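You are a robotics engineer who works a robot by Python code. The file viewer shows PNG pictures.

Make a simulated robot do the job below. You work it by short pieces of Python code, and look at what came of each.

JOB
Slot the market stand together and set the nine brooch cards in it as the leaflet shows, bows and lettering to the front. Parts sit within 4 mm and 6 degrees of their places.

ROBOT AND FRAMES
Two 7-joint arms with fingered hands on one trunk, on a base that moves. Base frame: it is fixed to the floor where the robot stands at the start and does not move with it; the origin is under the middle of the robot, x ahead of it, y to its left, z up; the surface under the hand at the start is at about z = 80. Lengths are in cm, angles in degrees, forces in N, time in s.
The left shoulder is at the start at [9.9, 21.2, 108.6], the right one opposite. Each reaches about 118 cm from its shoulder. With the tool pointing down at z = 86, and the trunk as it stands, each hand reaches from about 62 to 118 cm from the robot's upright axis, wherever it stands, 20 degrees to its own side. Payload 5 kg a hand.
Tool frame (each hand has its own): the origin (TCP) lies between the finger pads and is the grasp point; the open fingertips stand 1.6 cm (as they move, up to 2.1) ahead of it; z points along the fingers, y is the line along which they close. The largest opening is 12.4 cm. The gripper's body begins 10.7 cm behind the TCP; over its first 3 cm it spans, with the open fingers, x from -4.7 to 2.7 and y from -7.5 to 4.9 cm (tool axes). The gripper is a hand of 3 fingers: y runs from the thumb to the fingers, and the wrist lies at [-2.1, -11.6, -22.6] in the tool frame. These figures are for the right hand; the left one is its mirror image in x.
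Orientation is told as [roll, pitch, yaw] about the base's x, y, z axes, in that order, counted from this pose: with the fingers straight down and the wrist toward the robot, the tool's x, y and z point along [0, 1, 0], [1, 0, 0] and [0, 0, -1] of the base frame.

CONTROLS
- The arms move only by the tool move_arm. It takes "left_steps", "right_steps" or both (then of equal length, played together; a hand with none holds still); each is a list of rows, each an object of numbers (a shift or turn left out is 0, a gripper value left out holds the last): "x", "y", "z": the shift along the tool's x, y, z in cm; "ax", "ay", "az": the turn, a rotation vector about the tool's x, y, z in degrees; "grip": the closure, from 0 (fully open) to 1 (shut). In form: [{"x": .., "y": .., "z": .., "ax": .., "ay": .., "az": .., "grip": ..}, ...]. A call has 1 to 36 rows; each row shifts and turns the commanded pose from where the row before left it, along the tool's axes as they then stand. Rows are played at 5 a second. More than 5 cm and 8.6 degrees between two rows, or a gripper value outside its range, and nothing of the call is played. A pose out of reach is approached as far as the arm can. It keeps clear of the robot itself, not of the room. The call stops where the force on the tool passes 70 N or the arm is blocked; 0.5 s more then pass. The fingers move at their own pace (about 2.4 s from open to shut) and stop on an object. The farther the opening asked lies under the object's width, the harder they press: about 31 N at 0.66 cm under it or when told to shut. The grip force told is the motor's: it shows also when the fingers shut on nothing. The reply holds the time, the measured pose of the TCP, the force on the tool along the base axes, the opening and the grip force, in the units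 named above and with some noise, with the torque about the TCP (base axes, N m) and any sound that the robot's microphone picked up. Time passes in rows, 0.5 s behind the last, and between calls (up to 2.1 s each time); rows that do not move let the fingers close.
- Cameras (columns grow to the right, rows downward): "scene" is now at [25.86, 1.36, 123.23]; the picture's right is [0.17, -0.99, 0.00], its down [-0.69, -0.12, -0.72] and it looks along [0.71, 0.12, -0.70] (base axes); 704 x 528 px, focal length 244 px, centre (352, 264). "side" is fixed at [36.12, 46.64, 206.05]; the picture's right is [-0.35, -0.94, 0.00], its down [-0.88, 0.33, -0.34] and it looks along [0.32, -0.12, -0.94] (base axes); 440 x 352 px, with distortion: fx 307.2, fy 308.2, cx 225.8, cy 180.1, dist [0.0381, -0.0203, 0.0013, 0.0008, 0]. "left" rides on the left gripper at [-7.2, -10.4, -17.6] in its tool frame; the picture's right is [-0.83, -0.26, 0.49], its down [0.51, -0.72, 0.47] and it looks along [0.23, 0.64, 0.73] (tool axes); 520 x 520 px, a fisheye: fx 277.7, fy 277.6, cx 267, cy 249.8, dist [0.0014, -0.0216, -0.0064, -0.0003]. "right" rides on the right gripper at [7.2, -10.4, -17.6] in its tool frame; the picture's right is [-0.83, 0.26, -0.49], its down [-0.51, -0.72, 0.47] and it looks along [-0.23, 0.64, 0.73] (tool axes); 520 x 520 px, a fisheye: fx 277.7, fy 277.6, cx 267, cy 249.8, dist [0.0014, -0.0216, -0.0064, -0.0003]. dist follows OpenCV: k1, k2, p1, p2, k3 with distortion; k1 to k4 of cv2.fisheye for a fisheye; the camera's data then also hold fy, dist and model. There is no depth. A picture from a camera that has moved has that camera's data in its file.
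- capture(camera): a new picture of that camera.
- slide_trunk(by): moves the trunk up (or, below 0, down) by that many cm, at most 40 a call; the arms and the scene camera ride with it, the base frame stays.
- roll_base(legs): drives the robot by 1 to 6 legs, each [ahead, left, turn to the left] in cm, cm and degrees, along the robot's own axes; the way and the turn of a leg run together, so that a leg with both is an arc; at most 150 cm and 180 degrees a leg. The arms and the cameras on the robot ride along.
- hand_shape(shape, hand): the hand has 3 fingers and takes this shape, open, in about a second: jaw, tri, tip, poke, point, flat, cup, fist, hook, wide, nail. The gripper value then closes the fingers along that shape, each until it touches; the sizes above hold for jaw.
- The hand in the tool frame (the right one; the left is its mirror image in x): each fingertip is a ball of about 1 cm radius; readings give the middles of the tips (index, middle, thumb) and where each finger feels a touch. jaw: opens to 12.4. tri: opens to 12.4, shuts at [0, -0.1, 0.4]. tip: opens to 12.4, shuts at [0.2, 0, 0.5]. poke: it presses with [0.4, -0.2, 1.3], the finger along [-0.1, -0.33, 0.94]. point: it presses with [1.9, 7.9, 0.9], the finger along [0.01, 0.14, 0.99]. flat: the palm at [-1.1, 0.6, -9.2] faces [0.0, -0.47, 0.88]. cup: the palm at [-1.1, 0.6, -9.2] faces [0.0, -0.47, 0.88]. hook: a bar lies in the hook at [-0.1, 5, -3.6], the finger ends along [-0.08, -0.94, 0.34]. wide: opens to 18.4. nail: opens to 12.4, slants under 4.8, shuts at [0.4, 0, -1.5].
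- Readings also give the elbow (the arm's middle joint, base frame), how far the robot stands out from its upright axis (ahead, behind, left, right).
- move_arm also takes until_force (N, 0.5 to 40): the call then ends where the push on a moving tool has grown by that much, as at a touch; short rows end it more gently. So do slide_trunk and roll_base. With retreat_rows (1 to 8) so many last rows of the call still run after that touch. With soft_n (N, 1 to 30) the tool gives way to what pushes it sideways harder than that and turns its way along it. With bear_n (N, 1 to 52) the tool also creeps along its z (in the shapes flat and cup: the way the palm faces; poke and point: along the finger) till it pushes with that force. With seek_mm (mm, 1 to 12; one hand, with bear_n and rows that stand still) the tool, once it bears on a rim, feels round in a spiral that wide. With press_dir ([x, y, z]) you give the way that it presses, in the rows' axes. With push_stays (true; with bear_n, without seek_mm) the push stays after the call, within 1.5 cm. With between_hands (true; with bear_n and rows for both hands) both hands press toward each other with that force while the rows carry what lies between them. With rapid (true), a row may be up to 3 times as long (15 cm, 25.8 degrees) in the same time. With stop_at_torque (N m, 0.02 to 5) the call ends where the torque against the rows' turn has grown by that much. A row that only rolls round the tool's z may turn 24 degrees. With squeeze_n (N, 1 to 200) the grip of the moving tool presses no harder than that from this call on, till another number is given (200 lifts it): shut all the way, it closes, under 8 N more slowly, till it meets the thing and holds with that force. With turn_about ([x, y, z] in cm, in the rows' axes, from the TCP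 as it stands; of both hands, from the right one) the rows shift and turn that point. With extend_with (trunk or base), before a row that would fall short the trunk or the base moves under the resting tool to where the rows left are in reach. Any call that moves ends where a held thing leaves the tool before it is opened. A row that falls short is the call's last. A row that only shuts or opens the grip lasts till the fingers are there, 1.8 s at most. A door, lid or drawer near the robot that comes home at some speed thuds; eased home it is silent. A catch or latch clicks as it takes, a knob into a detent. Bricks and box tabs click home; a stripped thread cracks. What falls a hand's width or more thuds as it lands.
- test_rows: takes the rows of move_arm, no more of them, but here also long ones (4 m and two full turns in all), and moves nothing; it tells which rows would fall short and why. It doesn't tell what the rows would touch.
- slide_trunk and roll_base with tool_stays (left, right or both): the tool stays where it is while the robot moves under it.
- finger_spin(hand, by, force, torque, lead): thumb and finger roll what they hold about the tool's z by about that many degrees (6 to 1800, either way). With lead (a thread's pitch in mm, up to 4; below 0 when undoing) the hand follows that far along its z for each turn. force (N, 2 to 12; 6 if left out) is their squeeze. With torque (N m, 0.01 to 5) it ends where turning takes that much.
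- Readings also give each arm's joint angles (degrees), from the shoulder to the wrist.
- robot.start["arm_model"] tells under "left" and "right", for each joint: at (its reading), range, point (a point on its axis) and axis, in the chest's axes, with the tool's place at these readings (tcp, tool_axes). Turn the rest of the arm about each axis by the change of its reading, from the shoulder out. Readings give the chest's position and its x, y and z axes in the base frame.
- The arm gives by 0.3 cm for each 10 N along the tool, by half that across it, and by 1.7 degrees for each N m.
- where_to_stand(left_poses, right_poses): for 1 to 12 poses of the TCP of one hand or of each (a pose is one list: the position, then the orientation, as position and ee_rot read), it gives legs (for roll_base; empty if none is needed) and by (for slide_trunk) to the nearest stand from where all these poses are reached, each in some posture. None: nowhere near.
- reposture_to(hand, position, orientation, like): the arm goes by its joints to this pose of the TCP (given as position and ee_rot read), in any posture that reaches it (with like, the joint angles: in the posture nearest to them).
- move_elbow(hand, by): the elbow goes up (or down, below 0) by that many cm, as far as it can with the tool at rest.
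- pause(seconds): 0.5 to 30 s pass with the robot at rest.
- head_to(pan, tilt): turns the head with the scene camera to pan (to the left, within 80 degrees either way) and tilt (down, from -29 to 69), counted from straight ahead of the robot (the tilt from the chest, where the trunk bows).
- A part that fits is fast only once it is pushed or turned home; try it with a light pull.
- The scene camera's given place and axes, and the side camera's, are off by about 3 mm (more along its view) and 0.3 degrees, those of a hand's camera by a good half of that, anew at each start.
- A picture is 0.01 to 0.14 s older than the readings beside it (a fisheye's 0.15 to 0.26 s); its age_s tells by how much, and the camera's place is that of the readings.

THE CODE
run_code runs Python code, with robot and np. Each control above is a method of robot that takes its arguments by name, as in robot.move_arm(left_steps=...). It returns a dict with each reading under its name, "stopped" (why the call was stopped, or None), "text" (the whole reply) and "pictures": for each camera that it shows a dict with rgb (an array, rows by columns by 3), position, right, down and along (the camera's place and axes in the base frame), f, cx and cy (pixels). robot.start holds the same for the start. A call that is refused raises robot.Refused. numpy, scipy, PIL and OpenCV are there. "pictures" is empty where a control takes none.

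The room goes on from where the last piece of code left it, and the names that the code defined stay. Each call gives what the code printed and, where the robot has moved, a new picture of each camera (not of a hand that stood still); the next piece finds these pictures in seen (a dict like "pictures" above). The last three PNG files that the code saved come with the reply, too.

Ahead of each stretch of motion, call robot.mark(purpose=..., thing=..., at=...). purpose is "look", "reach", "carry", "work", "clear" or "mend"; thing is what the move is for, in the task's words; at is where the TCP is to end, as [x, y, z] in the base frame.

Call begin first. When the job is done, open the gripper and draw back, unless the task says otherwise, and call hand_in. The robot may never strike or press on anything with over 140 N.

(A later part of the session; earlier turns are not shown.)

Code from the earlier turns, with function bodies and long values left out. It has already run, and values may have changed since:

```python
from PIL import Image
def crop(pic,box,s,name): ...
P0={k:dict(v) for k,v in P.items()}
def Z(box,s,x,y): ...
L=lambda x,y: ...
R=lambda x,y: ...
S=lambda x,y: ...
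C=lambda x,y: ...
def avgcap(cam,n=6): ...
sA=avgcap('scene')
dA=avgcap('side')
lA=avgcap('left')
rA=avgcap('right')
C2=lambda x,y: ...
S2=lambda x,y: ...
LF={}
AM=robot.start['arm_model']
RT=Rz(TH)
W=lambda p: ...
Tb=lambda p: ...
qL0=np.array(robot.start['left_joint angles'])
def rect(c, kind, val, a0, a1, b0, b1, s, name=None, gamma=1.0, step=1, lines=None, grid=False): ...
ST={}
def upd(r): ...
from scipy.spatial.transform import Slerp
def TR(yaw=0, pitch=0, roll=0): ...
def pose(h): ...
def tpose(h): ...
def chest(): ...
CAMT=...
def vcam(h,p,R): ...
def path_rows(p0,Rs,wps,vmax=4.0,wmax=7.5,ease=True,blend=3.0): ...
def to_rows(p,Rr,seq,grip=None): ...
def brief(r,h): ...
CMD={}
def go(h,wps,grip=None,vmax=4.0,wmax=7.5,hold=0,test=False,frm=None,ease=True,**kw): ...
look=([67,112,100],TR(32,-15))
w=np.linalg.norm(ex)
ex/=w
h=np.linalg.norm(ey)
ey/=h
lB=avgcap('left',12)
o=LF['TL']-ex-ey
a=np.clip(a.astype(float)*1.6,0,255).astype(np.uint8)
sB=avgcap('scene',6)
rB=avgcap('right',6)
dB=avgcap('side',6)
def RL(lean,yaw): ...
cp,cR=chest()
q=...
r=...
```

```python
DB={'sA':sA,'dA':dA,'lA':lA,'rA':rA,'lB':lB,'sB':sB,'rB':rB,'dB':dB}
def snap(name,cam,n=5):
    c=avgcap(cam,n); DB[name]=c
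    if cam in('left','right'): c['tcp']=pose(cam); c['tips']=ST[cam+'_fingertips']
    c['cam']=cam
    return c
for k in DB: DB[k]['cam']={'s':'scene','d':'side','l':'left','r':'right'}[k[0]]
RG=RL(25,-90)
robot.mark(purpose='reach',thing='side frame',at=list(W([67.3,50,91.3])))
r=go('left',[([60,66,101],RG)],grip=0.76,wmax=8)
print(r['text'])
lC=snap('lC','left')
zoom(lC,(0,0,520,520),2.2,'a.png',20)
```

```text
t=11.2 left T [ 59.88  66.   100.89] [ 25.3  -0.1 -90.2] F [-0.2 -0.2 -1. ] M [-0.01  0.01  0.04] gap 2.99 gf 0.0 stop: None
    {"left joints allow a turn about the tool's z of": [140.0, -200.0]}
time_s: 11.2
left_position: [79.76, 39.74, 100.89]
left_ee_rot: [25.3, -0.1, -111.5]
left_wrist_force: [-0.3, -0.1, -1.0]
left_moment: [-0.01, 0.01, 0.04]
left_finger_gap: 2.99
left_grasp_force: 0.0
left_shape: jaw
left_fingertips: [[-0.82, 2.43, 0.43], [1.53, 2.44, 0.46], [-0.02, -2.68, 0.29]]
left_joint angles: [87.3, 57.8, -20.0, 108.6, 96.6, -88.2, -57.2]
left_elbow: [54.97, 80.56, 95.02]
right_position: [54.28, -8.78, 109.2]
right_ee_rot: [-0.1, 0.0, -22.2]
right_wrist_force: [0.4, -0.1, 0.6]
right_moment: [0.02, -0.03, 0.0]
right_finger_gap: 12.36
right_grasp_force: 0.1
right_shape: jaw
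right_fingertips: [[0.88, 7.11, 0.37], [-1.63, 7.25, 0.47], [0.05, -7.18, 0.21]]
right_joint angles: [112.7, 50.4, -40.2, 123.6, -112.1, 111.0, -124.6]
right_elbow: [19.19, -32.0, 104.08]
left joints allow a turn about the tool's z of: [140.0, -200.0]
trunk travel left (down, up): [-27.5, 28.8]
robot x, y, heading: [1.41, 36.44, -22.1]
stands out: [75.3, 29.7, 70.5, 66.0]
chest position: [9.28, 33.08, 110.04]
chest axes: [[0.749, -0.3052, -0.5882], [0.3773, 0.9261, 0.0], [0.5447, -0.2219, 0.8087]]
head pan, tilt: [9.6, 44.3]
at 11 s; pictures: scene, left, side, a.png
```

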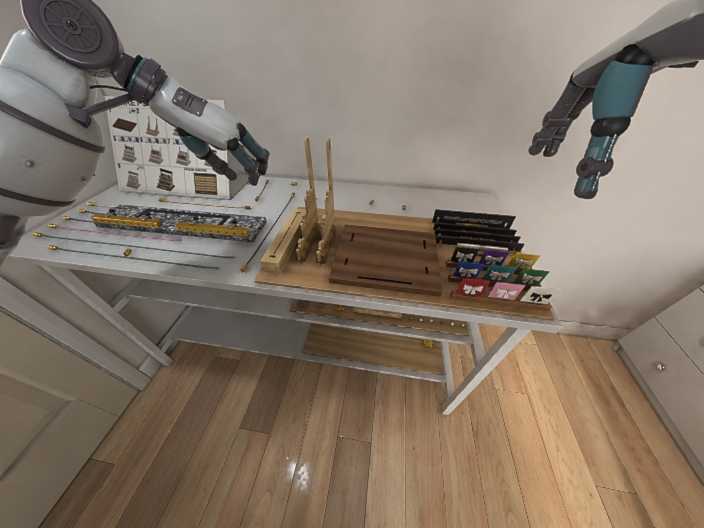

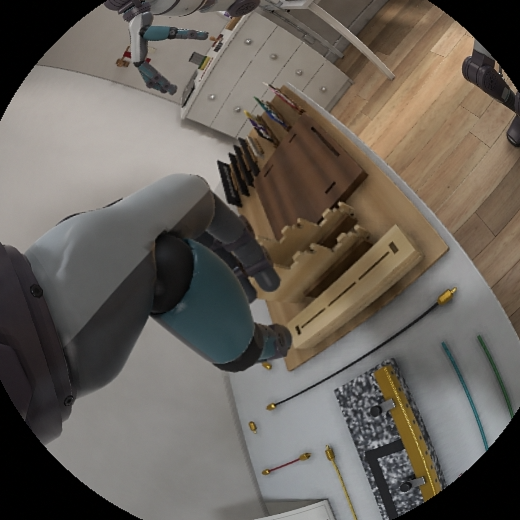

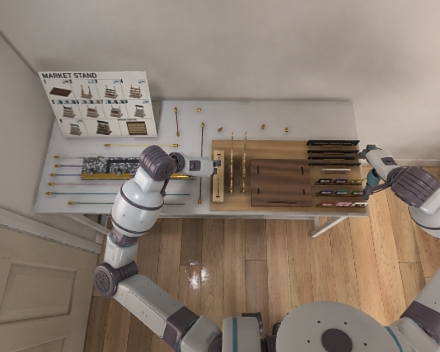

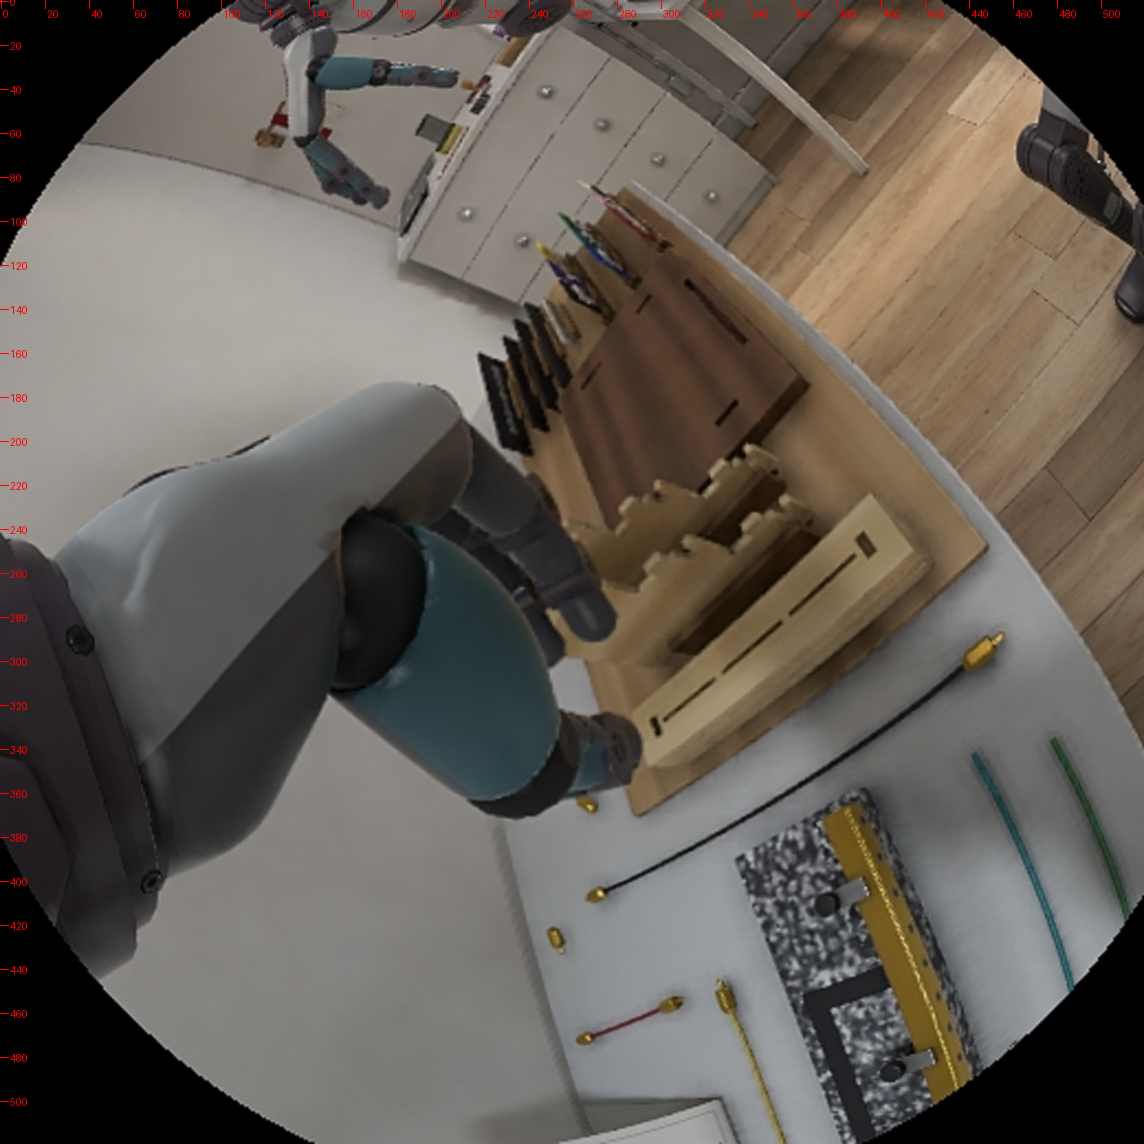

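```python
sC=snap('sC','scene'); rC=snap('rC','right')
def trect(c,h,x,name,s=40,y0=-12,y1=8,z0=-18,z1=3):
    p,Rr=pose(h); a=warp(c,p+Rr@[x,y0,z0],Rr[:,1],Rr[:,2],y1-y0,z1-z0,s); im=Image.fromarray(a); d=ImageDraw.Draw(im,'RGBA')
    for y in range(y0,y1): d.line([(y-y0)*s,0,(y-y0)*s,im.height],fill=(0,255,255,60)); d.text(((y-y0)*s+2,2),str(y),fill='red')
    for z in range(z0,z1): d.line([0,(z-z0)*s,im.width,(z-z0)*s],fill=(0,255,255,60)); d.text((2,(z-z0)*s),str(z),fill='red')
    im.save(name)
trect(sC,'left',0,'a.png')
rect(lC,'v',55.3,50,78,78,98,40,'b.png',grid=True,gamma=.8)
rect(lC,'z',84.9,46,68,48,78,36,'c.png')
```

```text
at 11 s; pictures: a.png, b.png, c.png
```

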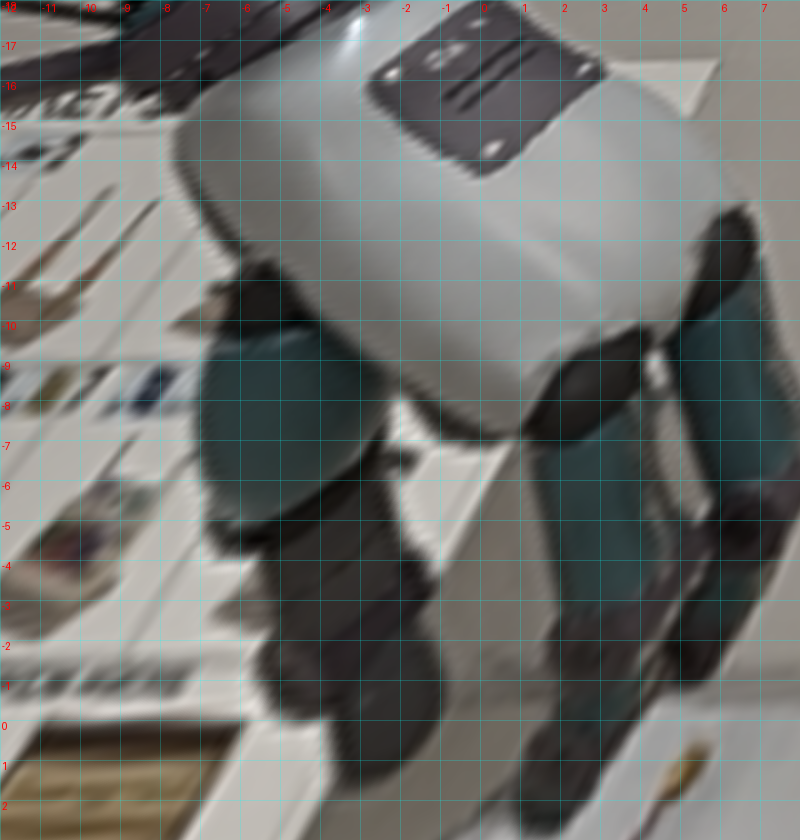

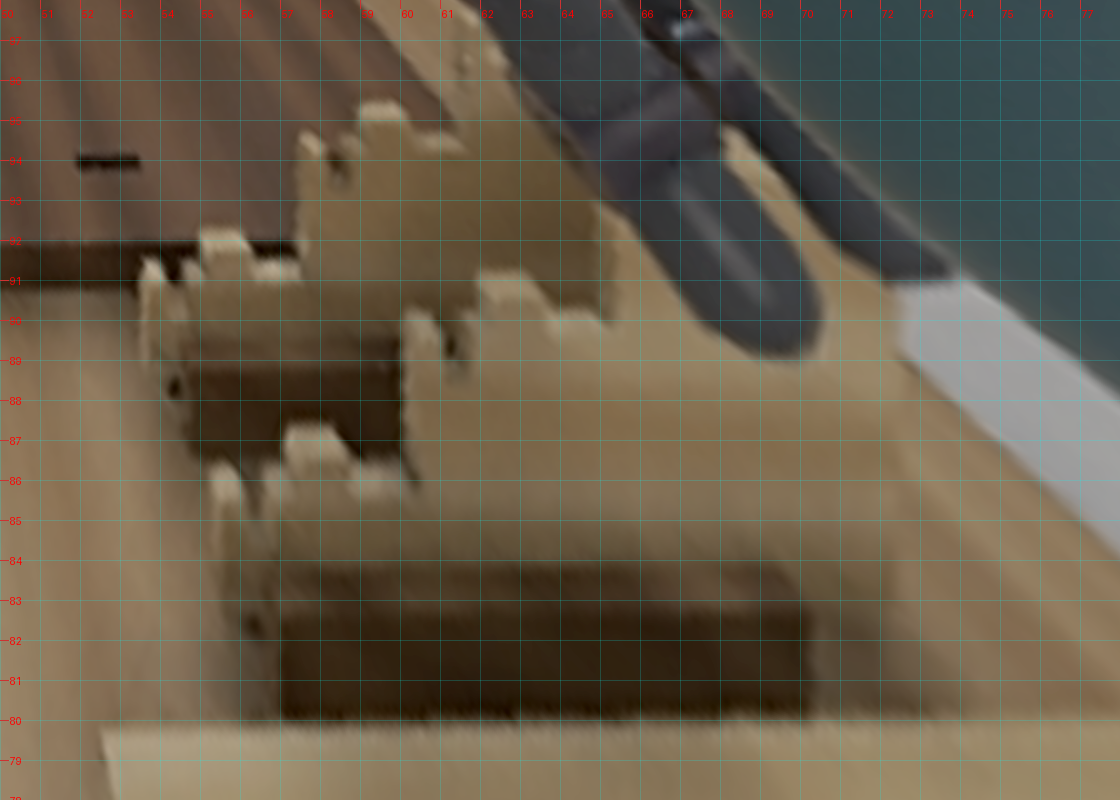

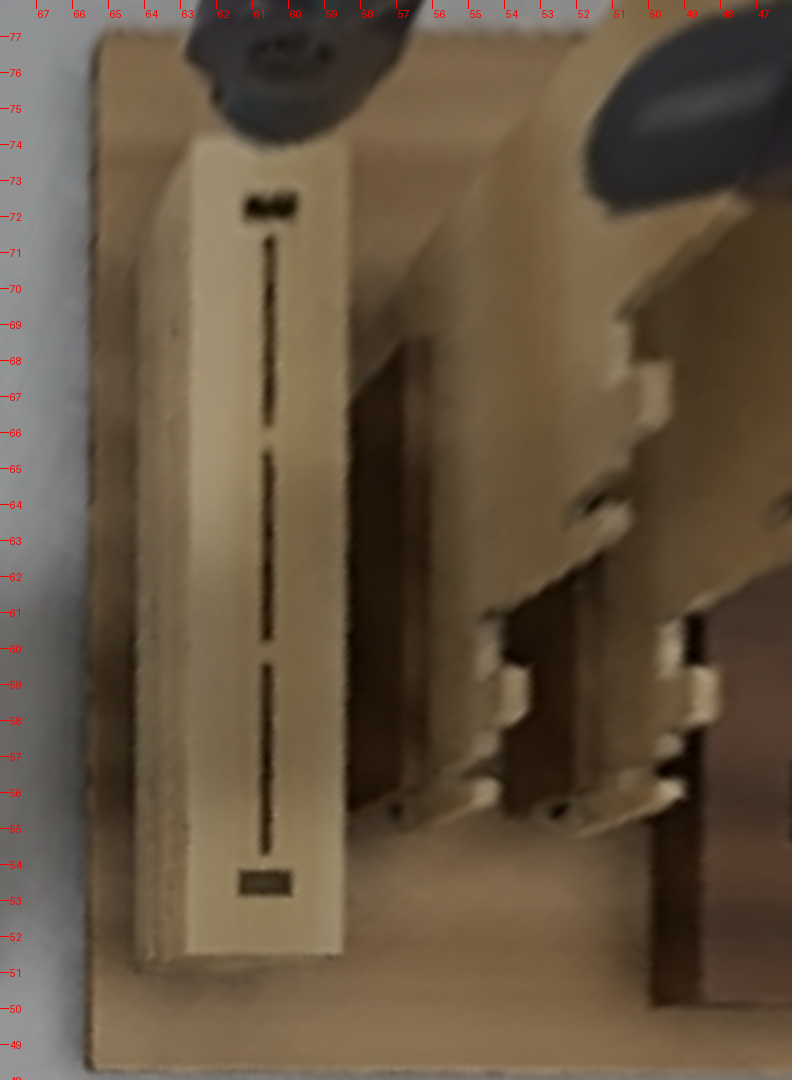

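```python
for k in('lC','rC'):
    c=DB[k]; p,Rr=c['tcp']; h=c['cam']; print(k,((c['position']-p)@Rr).round(2),np.degrees(Rot.from_matrix(CAMT[h][1].T@(camR(c)@Rr)).as_rotvec()).round(2))
print(np.round(rB['position'],2),np.round(rC['position'],2))
def blob(c,u,v,z,lu,lv,dark=True,s=20,m=0.7,show=None):
    """centre of a dark (or bright) rectangle lu x lv near (u,v) in plane z; returns (u,v),pixel,contrast"""
    for it in range(4):
        hu,hv=lu/2+m,lv/2+m
        a=warp(c,W([u-hu,v-hv,z]),W([0,1,0]),W([1,0,0]),2*hv,2*hu,s).astype(float).mean(-1)
        bg=np.median(np.r_[a[:3].ravel(),a[-3:].ravel(),a[:,:3].ravel(),a[:,-3:].ravel()])
        d=(bg-a) if dark else (a-bg); pk=np.percentile(d,97)
        wgt=np.clip((d-0.25*pk)/(0.5*pk),0,1)
        J,I=np.meshgrid(np.arange(a.shape[1]),np.arange(a.shape[0]))
        u=u-hu+(wgt*I).sum()/wgt.sum()/s; v=v-hv+(wgt*J).sum()/wgt.sum()/s
    ar=wgt.sum()/s/s
    return np.array([u,v]),proj(c,W([u,v,z])),pk/max(bg,1),ar
SL={'BL':(66,43.85,3.7,.6),'FL':(56.5,43.85,2.5,.6),'BR':(66,24.8,3.7,.6),'FR':(56.5,24.8,2.5,.6),'LG':(51.75,34.3,.7,12.1)}
OBS=[]
def addbase(k,skip=()):
    c=DB[k]; out=[]
    for n,(u,v,lu,lv) in SL.items():
        if n in skip: continue
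        uv,px,ct,ar=blob(c,u,v-(.5 if k[0] in 's' else 0),82.6,lu,lv)
        out.append('%s %.2f %.2f a%.2f'%(n,uv[0],uv[1],ar)); OBS.append((k,n,px))
    print(k,' | '.join(out))
for k in('lA','rA','rB','rC','sA','sB','sC','dA'): addbase(k,('LG',) if k=='rA' else ())
addbase('lC',('BL',))
```

```text
lC [ -7.13 -10.35 -17.67] [-0.17  0.34  0.06]
rC [  7.1  -10.43 -17.77] [-0.03 -0.04  0.06]
[ 47.32   1.74 126.95] [ 47.32   1.76 126.96]
lA BL 66.07 43.78 a2.04 | FL 56.51 43.80 a1.54 | BR 65.85 24.76 a2.29 | FR 56.30 24.76 a1.59 | LG 51.74 34.17 a6.73
code15:12: RuntimeWarning: divide by zero encountered in divide
  wgt=np.clip((d-0.25*pk)/(0.5*pk),0,1)
code15:12: RuntimeWarning: invalid value encountered in divide
  wgt=np.clip((d-0.25*pk)/(0.5*pk),0,1)
rA BL 66.06 43.95 a2.43 | FL nan nan anan | BR 65.92 24.87 a2.11 | FR 56.30 24.87 a1.41
rB BL 66.17 43.89 a2.36 | FL 56.50 43.90 a1.61 | BR 66.13 24.78 a2.33 | FR 56.45 24.80 a1.63 | LG 51.85 34.78 a8.65
rC BL 66.17 43.94 a2.27 | FL 56.49 43.94 a1.60 | BR 66.17 24.82 a2.38 | FR 56.45 24.83 a1.60 | LG 51.84 34.85 a8.85
sA BL 66.16 43.47 a2.08 | FL 56.40 43.53 a1.43 | BR 65.94 24.30 a1.96 | FR 56.25 24.35 a1.33 | LG 51.72 34.06 a6.35
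sB BL 66.10 43.28 a1.96 | FL 56.49 43.35 a1.37 | BR 65.90 24.19 a1.99 | FR 56.20 24.21 a1.39 | LG 51.67 33.75 a6.85
sC BL 66.13 43.31 a1.86 | FL 56.41 43.37 a1.40 | BR 65.93 24.20 a2.11 | FR 56.23 24.25 a1.34 | LG 51.67 33.75 a6.87
dA BL 66.55 43.27 a3.02 | FL 56.94 43.31 a1.90 | BR 66.51 24.20 a2.62 | FR 56.75 24.28 a2.07 | LG 52.26 33.47 a8.75
lC FL 56.55 43.23 a1.59 | BR 66.23 23.92 a2.51 | FR 56.30 24.04 a2.01 | LG 51.78 33.57 a6.98
at 11 s; pictures: none, as the robot has not moved
```

```python
OBS=[o for o in OBS if np.isfinite(o[2]).all() and not(o[1]=='LG' and o[0][0]=='r')]
# shelf top slots
SS={'S0':(53.5,60.6,.7,1.5),'S4':(72.3,60.5,.7,1.5),'S1':(57,60.6,5.4,.3),'S2':(62.9,60.6,5.4,.3),'S3':(68.8,60.55,5.4,.3)}
lA0=P0['left']
for k in('lA','lC','dA'):
    out=[]
    for n in('S0','S4'):
        u,v,lu,lv=SS[n]; uv,px,ct,ar=blob(DB[k],u,v,84.9,lu,lv,m=.45); OBS.append((k,n,px)); out.append('%s %.2f %.2f a%.2f'%(n,uv[0],uv[1],ar))
    print(k,out)
def corr(c,x):
    c=dict(c); M=camR(c); c['position']=np.array(c['position'])+M.T@x[:3]; M=Rot.from_rotvec(np.radians(x[3:6])).as_matrix()@M
    c['right'],c['down'],c['along']=M; return c
CE={k:np.zeros(6) for k in('left','right','scene','side')}
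PT={n:np.array([v[0],v[1],82.6]) for n,v in SL.items()}; PT.update({n:np.array([SS[n][0],SS[n][1],84.9]) for n in('S0','S4')})
def bundle(verbose=True):
    names=sorted({o[1] for o in OBS}); cams=list(CE)
    x0=np.r_[np.concatenate([CE[k] for k in cams]),np.concatenate([PT[n] for n in names])]
    byim={}
    for k,n,px in OBS: byim.setdefault(k,[]).append((names.index(n),px))
    def f(x):
        ce={k:x[6*i:6*i+6] for i,k in enumerate(cams)}; P_=x[24:].reshape(-1,3); res=[]
        for k,l in byim.items():
            c=corr(DB[k],ce[DB[k]['cam']]); res.append(((proj(c,P_[[i for i,_ in l]]@RT.T)-np.array([p for _,p in l]))/0.25).ravel())
        for k in cams:
            sg=np.array([.17]*3+[.17]*3) if k in('left','right') else np.array([.3,.3,.5,.3,.3,.3])
            res.append(ce[k]/sg)
        b=[names.index(n) for n in SL]; res.append((P_[b,2]-P_[b,2].mean())/0.01)
        return np.concatenate(res)
    s=least_squares(f,x0,loss='soft_l1'); x=s.x
    cov=np.linalg.inv(s.jac.T@s.jac); sd=np.sqrt(np.diag(cov))
    for i,k in enumerate(cams):
        CE[k]=x[6*i:6*i+6]
        if verbose: print(k,CE[k].round(2),sd[6*i:6*i+6].round(2))
    for i,n in enumerate(names):
        PT[n]=x[24+3*i:27+3*i]
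        if verbose and not n.startswith('f_'): print(n,PT[n].round(2),sd[24+3*i:27+3*i].round(2))
    j=0; o=[]
    for k,l in byim.items():
        o.append('%s:%.2f'%(k,.25*np.sqrt(np.mean(s.fun[j:j+2*len(l)]**2)))); j+=2*len(l)
    print(' '.join(o))
bundle()
K=lambda k:corr(DB[k],CE[DB[k]['cam']])
```

```text
lA ['S0 53.31 60.67 a0.90', 'S4 72.22 60.68 a1.03']
lC ['S0 53.48 60.64 a1.01', 'S4 72.25 60.46 a0.88']
dA ['S0 53.78 60.37 a0.91', 'S4 72.68 60.25 a0.93']
left [ 0.02 -0.02 -0.04  0.06 -0.21  0.08] [0.12 0.1  0.12 0.12 0.12 0.13]
right [ 0.05  0.13 -0.    0.21 -0.04 -0.08] [0.12 0.16 0.13 0.19 0.13 0.13]
scene [-0.09 -0.01  0.4  -0.07  0.12  0.15] [0.19 0.19 0.17 0.17 0.17 0.13]
side [-0.05  0.07  0.05  0.18  0.09 -0.09] [0.28 0.29 0.35 0.13 0.12 0.17]
BL [65.93 43.55 82.75] [0.05 0.05 0.14]
BR [65.83 24.57 82.75] [0.06 0.07 0.14]
FL [56.34 43.59 82.75] [0.04 0.05 0.14]
FR [56.2  24.6  82.75] [0.06 0.07 0.14]
LG [51.64 34.01 82.75] [0.05 0.07 0.14]
S0 [53.41 60.6  84.62] [0.05 0.04 0.15]
S4 [72.21 60.52 84.73] [0.09 0.06 0.16]
lA:0.15 rA:0.19 rB:0.07 rC:0.15 sA:0.24 sB:0.11 sC:0.07 dA:0.15 lC:0.17
at 11 s; pictures: none, as the robot has not moved
```

```python
old=RT.copy(); TH=-21.6; RT=Rz(TH)
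for n in PT: PT[n]=Tb(old@PT[n]); print(n,PT[n].round(2))
RG=RL(25,-90)
# running mean of the hand camera mounts, so that the noise-free camera pose gives the TCP
MNT={'left':[],'right':[]}
def note_mount(r):
    for h in MNT:
        c=r.get('pictures',{}).get(h)
        if c is not None and h+'_position' in r:
            p=np.array(r[h+'_position']); Rr=e2R(r[h+'_ee_rot'])
            MNT[h].append((camR(c)@(p-c['position']),camR(c)@Rr))
_upd=upd
def upd(r):
    note_mount(r); return _upd(r)
note_mount(robot.start)
for k in('lC','rC'):
    c=DB[k]; p,Rr=c['tcp']; MNT[c['cam']].append((camR(c)@(p-c['position']),camR(c)@Rr))
r=go('left',[([63.6,50.4,98.5],RG)],grip=0.84,vmax=3.5)
print(list(r['pictures']))
lD=snap('lD','left')
for k in('lA','lC','lD'): rect(K(k),'z',90.6,46,60,58,68,45,k+'.png',grid=True)
```

```text
BL [65.7  43.9  82.75]
FL [56.11 43.89 82.75]
BR [65.7  24.91 82.75]
FR [56.07 24.89 82.75]
LG [51.46 34.28 82.75]
S0 [53.09 60.88 84.62]
S4 [71.89 60.9  84.73]
t=13.1 left T [63.65 50.31 98.35] [ 24.9   0.1 -89.7] F [-0.3 -0.1 -0.1] M [ 0.01 -0.02 -0.02] gap 1.96 gf 0.0 stop: None
    {"left joints allow a turn about the tool's z of": [150.0, -120.0]}
[]
at 13 s; pictures: scene, left, side, lA.png, lC.png, lD.png
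```

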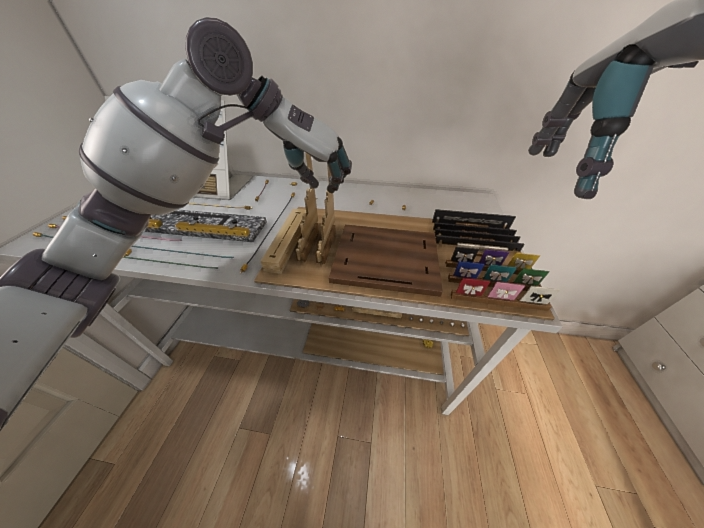

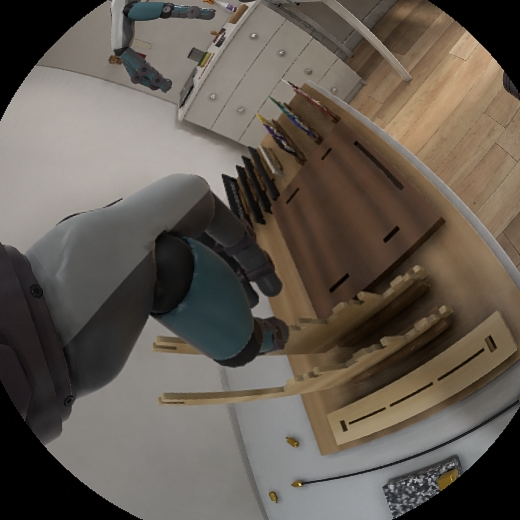

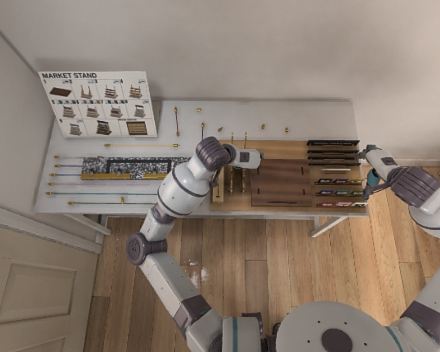

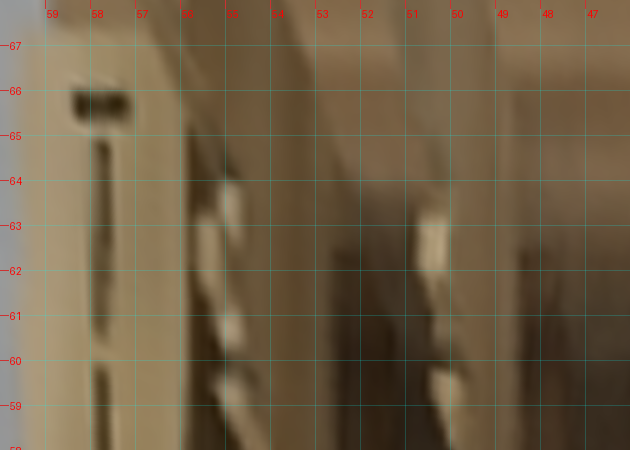

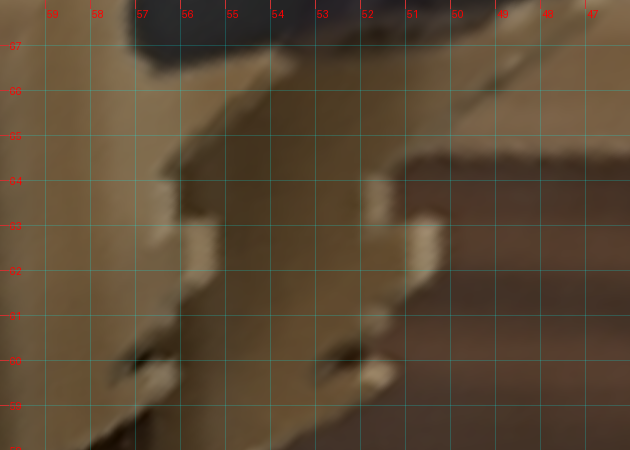

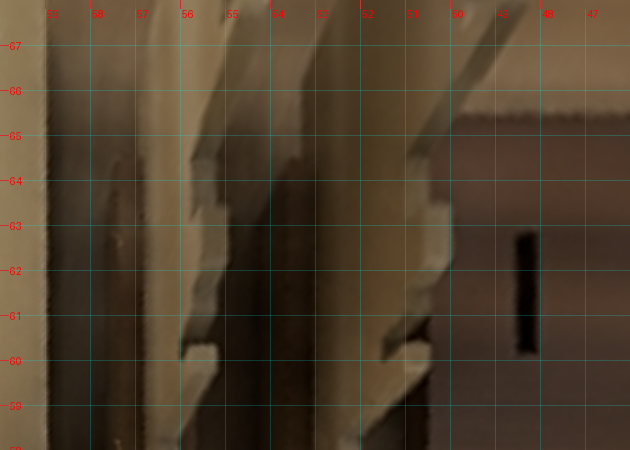

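```python
def snap(name,cam,n=5):
    c=avgcap(cam,n); DB[name]=c; c['cam']=cam
    if cam in('left','right'):
        p,Rr=pose(cam); c['tcp']=(p,Rr); c['tips']=ST[cam+'_fingertips']
        MNT[cam].append((camR(c)@(p-c['position']),camR(c)@Rr))
    return c
p,Rr=lD['tcp']; MNT['left'].append((camR(lD)@(p-lD['position']),camR(lD)@Rr))
SL={'BL':(65.7,43.9,3.7,.6),'FL':(56.1,43.9,2.5,.6),'BR':(65.7,24.9,3.7,.6),'FR':(56.1,24.9,2.5,.6),'LG':(51.45,34.3,.7,12.1)}
def addbase(k,skip=()):
    c=K(k); out=[]
    for n,(u,v,lu,lv) in SL.items():
        if n in skip: continue
        uv,px,ct,ar=blob(c,PT[n][0],PT[n][1],PT[n][2],lu,lv)
        out.append('%s %.2f %.2f a%.2f'%(n,uv[0],uv[1],ar))
        if np.isfinite(px).all(): OBS.append((k,n,px))
    print(k,' | '.join(out))
addbase('lD')
for n in('S0','S4'):
    uv,px,ct,ar=blob(K('lD'),*PT[n],.7,1.5,m=.45); OBS.append(('lD',n,px)); print(n,uv,ar)
bundle()
rect(K('lD'),'z',84.7,56,66,50,76,40,'a.png',grid=True)
rect(K('lD'),'v',50.65,52,76,79,107,36,'b.png',grid=True,gamma=.8)
zoom(lD,(140,240,470,420),4,'c.png',10,gamma=.8)
```

```text
lD BL 65.97 43.68 a2.26 | FL 56.42 43.68 a1.56 | BR 66.03 24.62 a2.30 | FR 56.43 24.64 a1.59 | LG 51.75 33.99 a7.54
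S0 [53.29658025 60.68206553] 0.7305201293686039
S4 [72.18034335 60.74319489] 0.9587844827586206
left [ 0.17 -0.1  -0.39  0.25 -0.03  0.46] [0.12 0.1  0.14 0.11 0.1  0.13]
right [ 0.32  0.14 -0.   -0.01 -0.02  0.14] [0.15 0.13 0.14 0.14 0.15 0.14]
scene [ 0.24  0.01  0.29 -0.13  0.27  0.43] [0.22 0.2  0.2  0.18 0.2  0.13]
side [-0.05  0.1  -0.42  0.18  0.08  0.25] [0.28 0.3  0.42 0.13 0.12 0.18]
BL [65.8  43.82 82.78] [0.05 0.04 0.16]
BR [65.91 24.77 82.78] [0.07 0.05 0.16]
FL [56.17 43.75 82.78] [0.04 0.04 0.16]
FR [56.25 24.69 82.78] [0.06 0.06 0.16]
LG [51.54 34.06 82.79] [0.05 0.05 0.16]
S0 [52.98 60.84 84.49] [0.06 0.05 0.18]
S4 [71.94 61.02 84.65] [0.08 0.06 0.18]
lA:0.18 rA:0.19 rB:0.09 rC:0.10 sA:0.30 sB:0.17 sC:0.11 dA:0.14 lC:0.44 lD:0.36
at 13 s; pictures: a.png, b.png, c.png
```

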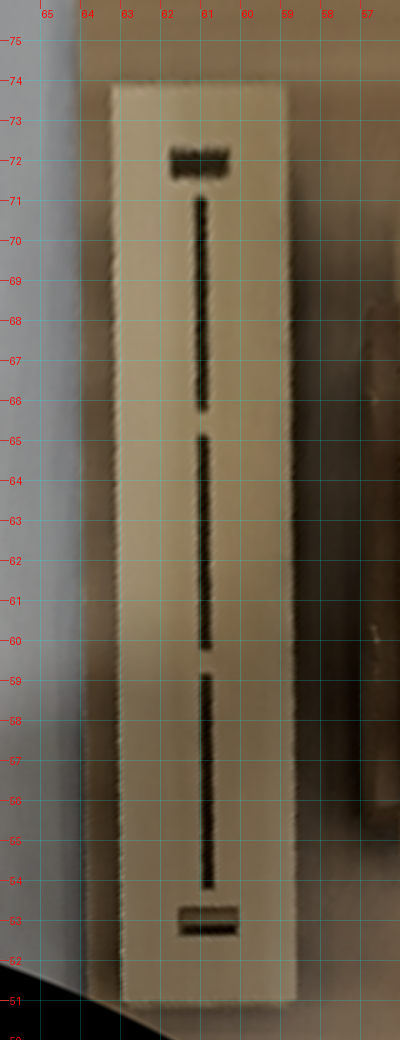

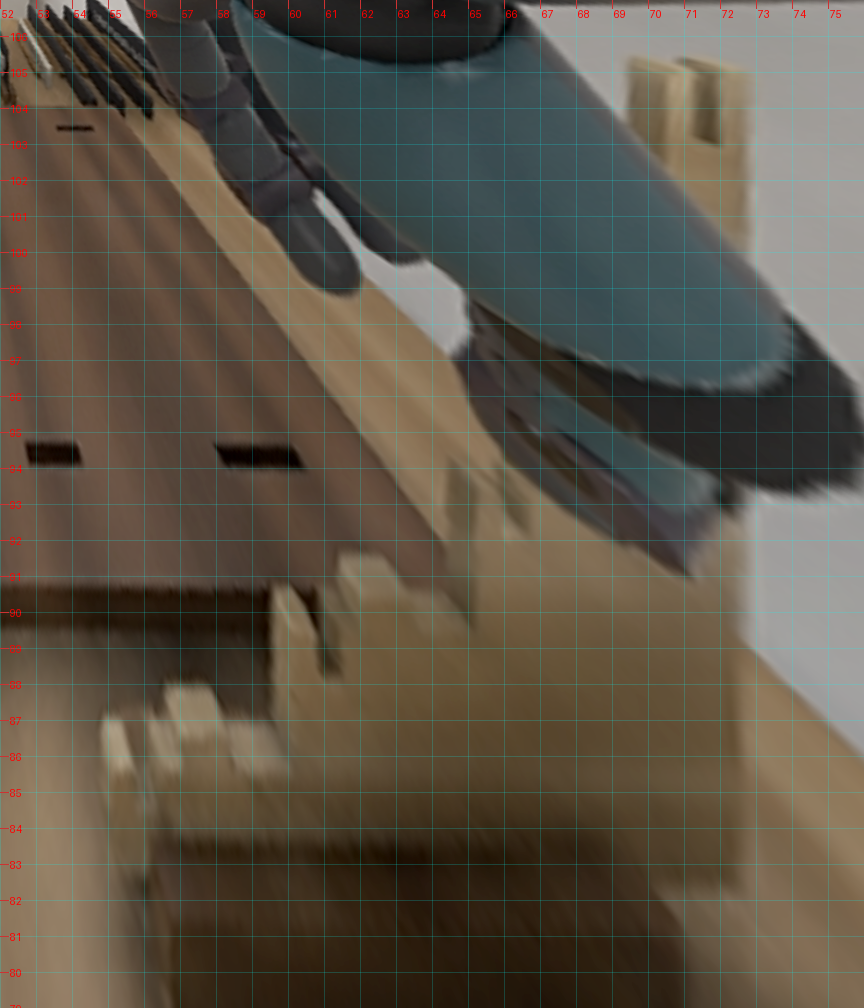

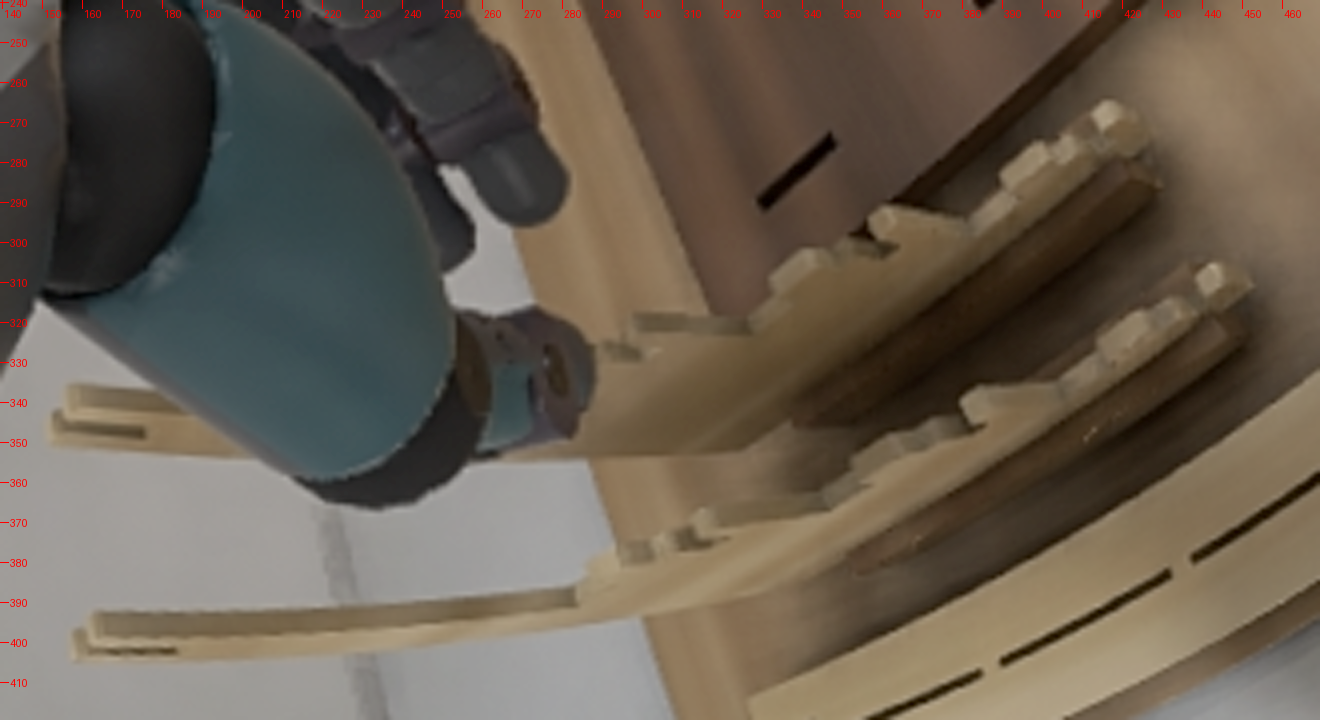

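```python
lD2=snap('lD2','left')
print(lD['position'],lD2['position'],lD['along'],lD2['along'],lD['age_s'],lD2['age_s'])
print(seen['left']['position'],seen['left']['along'])
for k in('lD','lD2'):
    print([blob(DB[k],*PT[n],*SL[n][2:])[1].round(2) for n in SL])
for m in MNT['left']: print(m[0].round(2),np.degrees(Rot.from_matrix(MNT['left'][0][1].T@m[1]).as_rotvec()).round(2))
for k in ('lA','lC','lD','lD2'):
    print(k,[blob(DB[k],*PT[n],*SL[n][2:])[0].round(2) for n in SL])
```

```text
[ 68.58  37.97 111.38] [ 68.58  37.97 111.38] [ 0.2524 -0.7836 -0.5677] [ 0.2524 -0.7836 -0.5677] 0.249 0.249
[ 68.58  37.97 111.38] [ 0.2524 -0.7836 -0.5677]
[array([338.38, 282.99]), array([390.86, 233.98]), array([292.  , 195.53]), array([326.23, 153.22]), array([375.44, 161.29])]
[array([338.38, 282.99]), array([390.86, 233.98]), array([292.  , 195.53]), array([326.22, 153.22]), array([375.44, 161.29])]
[ 0.    4.53 21.44] [0. 0. 0.]
[-0.    4.4  21.23] [-0.17  0.34  0.06]
[ 0.12  4.38 21.15] [-0.06  0.11 -0.03]
[ 0.12  4.38 21.15] [-0.06  0.11 -0.03]
lA [array([65.68, 44.11]), array([56.17, 44.08]), array([65.57, 25.18]), array([56.05, 25.13]), array([51.47, 34.47])]
lC [array([63.46, 43.7 ]), array([56.26, 43.72]), array([65.98, 24.57]), array([56.11, 24.65]), array([51.57, 34.1 ])]
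lD [array([66.12, 43.56]), array([56.55, 43.59]), array([66.19, 24.43]), array([56.55, 24.49]), array([51.87, 33.89])]
lD2 [array([66.12, 43.56]), array([56.55, 43.59]), array([66.19, 24.43]), array([56.55, 24.49]), array([51.87, 33.89])]
at 13 s; pictures: none, as the robot has not moved
```

```python
r=upd(robot.pause(seconds=0.6)); brief(r,'left')
lE=snap('lE','left')
print(lE['position'],lE['along'],lE['age_s'])
for k in ('lD','lE'):
    print(k,[blob(DB[k],*PT[n],*SL[n][2:])[0].round(2) for n in SL])
    print([blob(DB[k],*PT[n],*SL[n][2:])[1].round(2) for n in SL])
```

```text
t=13.7 left T [63.63 50.34 98.37] [ 25.    0.2 -89.8] F [ 0.2 -0.2 -0.2] M [-0.03 -0.01  0.02] gap 1.96 gf 0.1 stop: None
    {'left_mean force': [-0.11, -0.04, -0.04], 'right_mean force': [-0.2, -0.41, -0.27]}
[ 68.55  38.09 111.27] [ 0.2513 -0.7855 -0.5655] 0.251
lD [array([66.12, 43.56]), array([56.55, 43.59]), array([66.19, 24.43]), array([56.55, 24.49]), array([51.87, 33.89])]
[array([338.38, 282.99]), array([390.86, 233.98]), array([292.  , 195.53]), array([326.23, 153.22]), array([375.44, 161.29])]
lE [array([65.9 , 43.81]), array([56.37, 43.84]), array([65.99, 24.73]), array([56.32, 24.78]), array([51.69, 34.12])]
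[array([339.73, 283.64]), array([392.25, 234.54]), array([292.85, 196.08]), array([327.3 , 153.33]), array([376.45, 161.35])]
at 14 s; pictures: scene, side
```

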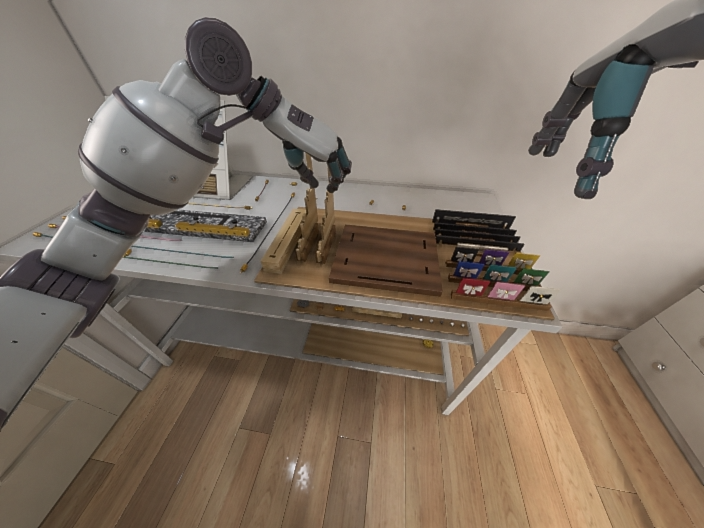

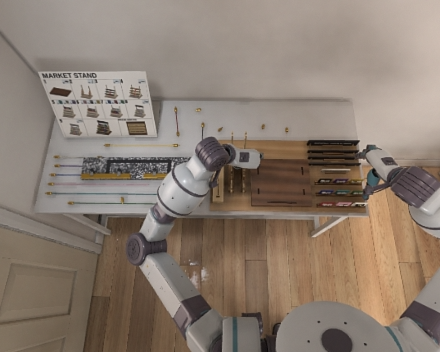

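```python
OBS=[o for o in OBS if o[0] not in('lC','lD')]
addbase('lE')
uv,px,ct,ar=blob(K('lE'),*PT['S4'],.7,1.5,m=.45); OBS.append(('lE','S4',px))
OBS=[o for o in OBS if o[1]!='S0']
bundle()
zoom(lE,(140,240,470,420),4,'c.png',10,gamma=.8)
for k in('lA','lE'): rect(K(k),'z',86.7,46,58,53,62,70,k+'.png',grid=True,gamma=.8)
```

```text
lE BL 65.57 44.09 a2.24 | FL 56.04 44.02 a1.58 | BR 65.84 24.93 a2.30 | FR 56.15 24.86 a1.58 | LG 51.42 34.19 a7.64
left [ 0.   -0.09 -0.05  0.02 -0.21  0.05] [0.11 0.09 0.11 0.12 0.12 0.12]
right [ 0.06  0.08  0.04  0.2  -0.03 -0.06] [0.12 0.14 0.13 0.17 0.13 0.12]
scene [-0.04 -0.09  0.45 -0.06  0.15  0.18] [0.18 0.19 0.17 0.17 0.17 0.12]
side [-0.05  0.07  0.02  0.16  0.09 -0.09] [0.28 0.29 0.37 0.13 0.12 0.19]
BL [65.72 43.88 82.82] [0.05 0.04 0.13]
BR [65.73 24.92 82.82] [0.06 0.06 0.13]
FL [56.16 43.88 82.82] [0.04 0.04 0.13]
FR [56.13 24.9  82.81] [0.05 0.06 0.13]
LG [51.52 34.26 82.82] [0.04 0.05 0.13]
S4 [71.94 60.88 84.81] [0.15 0.07 0.2 ]
lA:0.15 rA:0.20 rB:0.08 rC:0.16 sA:0.26 sB:0.13 sC:0.09 dA:0.14 lE:0.16
at 14 s; pictures: c.png, lA.png, lE.png
```

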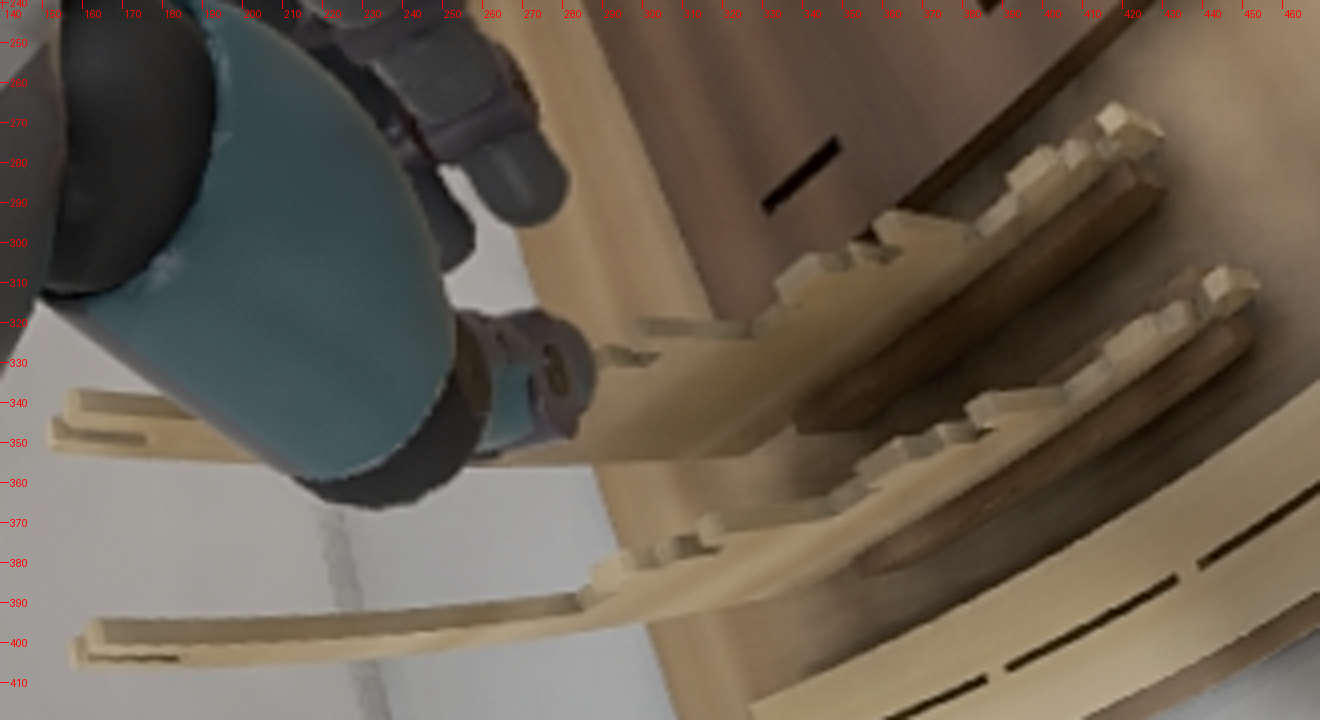

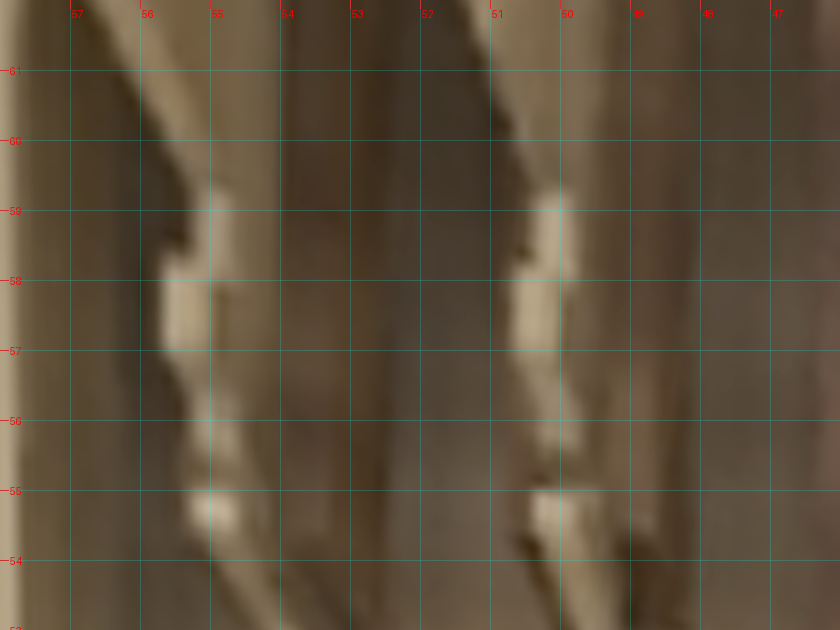

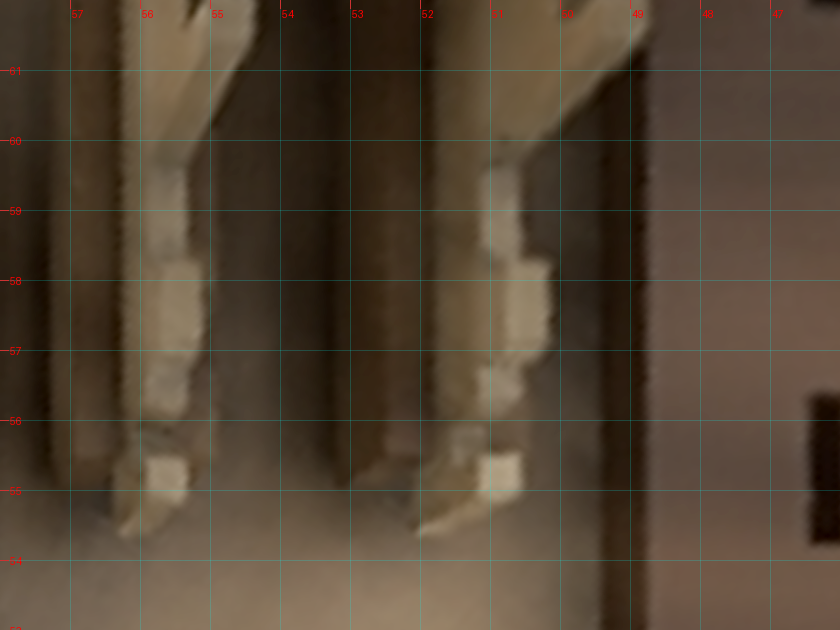

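```python
def pose(h):
    # TCP from the noise-free camera pose and the mean mount
    c=robot.capture(camera=h)['pictures'][h]; M=camR(c)
    p0=np.array(ST[h+'_position'],float); R0_=e2R(ST[h+'_ee_rot'])
    key=ST['time_s']
    if LASTM.get(h)!=key:
        LASTM[h]=key; MNT[h].append((M@(p0-c['position']),M@R0_))
    o=np.mean([m[0] for m in MNT[h]],0); A=Rot.from_matrix(np.array([m[1] for m in MNT[h]])).mean().as_matrix()
    return np.array(c['position'])+M.T@o, M.T@A
LASTM={}
def snap(name,cam,n=4):
    c=avgcap(cam,n); DB[name]=c; c['cam']=cam
    if cam in('left','right'): c['tcp']=pose(cam); c['tips']=ST[cam+'_fingertips']
    return c
print(tpose('left'),tpose('right'))
r=go('left',[([67.0,50.35,91.3],RG)],vmax=1.0,until_force=4,hold=2)
lF=snap('lF','left')
```

```text
(array([63.67, 50.33, 98.31]), array([ 25. ,   0.1, -89.8])) (array([ 53.71,  11.76, 109.22]), array([-0.1,  0. , -0.6]))
t=17.4 left T [66.88 50.39 91.54] [ 24.8   0.2 -90.1] F [ 0.6 -0.3  0. ] M [ 0.02 -0.01  0.  ] gap 1.96 gf 0.1 stop: None
    {'left_mean force': [0.14, 0.15, -0.06], 'right_mean force': [0.21, 0.33, 0.38], "left joints allow a turn about the tool's z of": [150.0, -190.0]}
at 17 s; pictures: scene, left, side
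```

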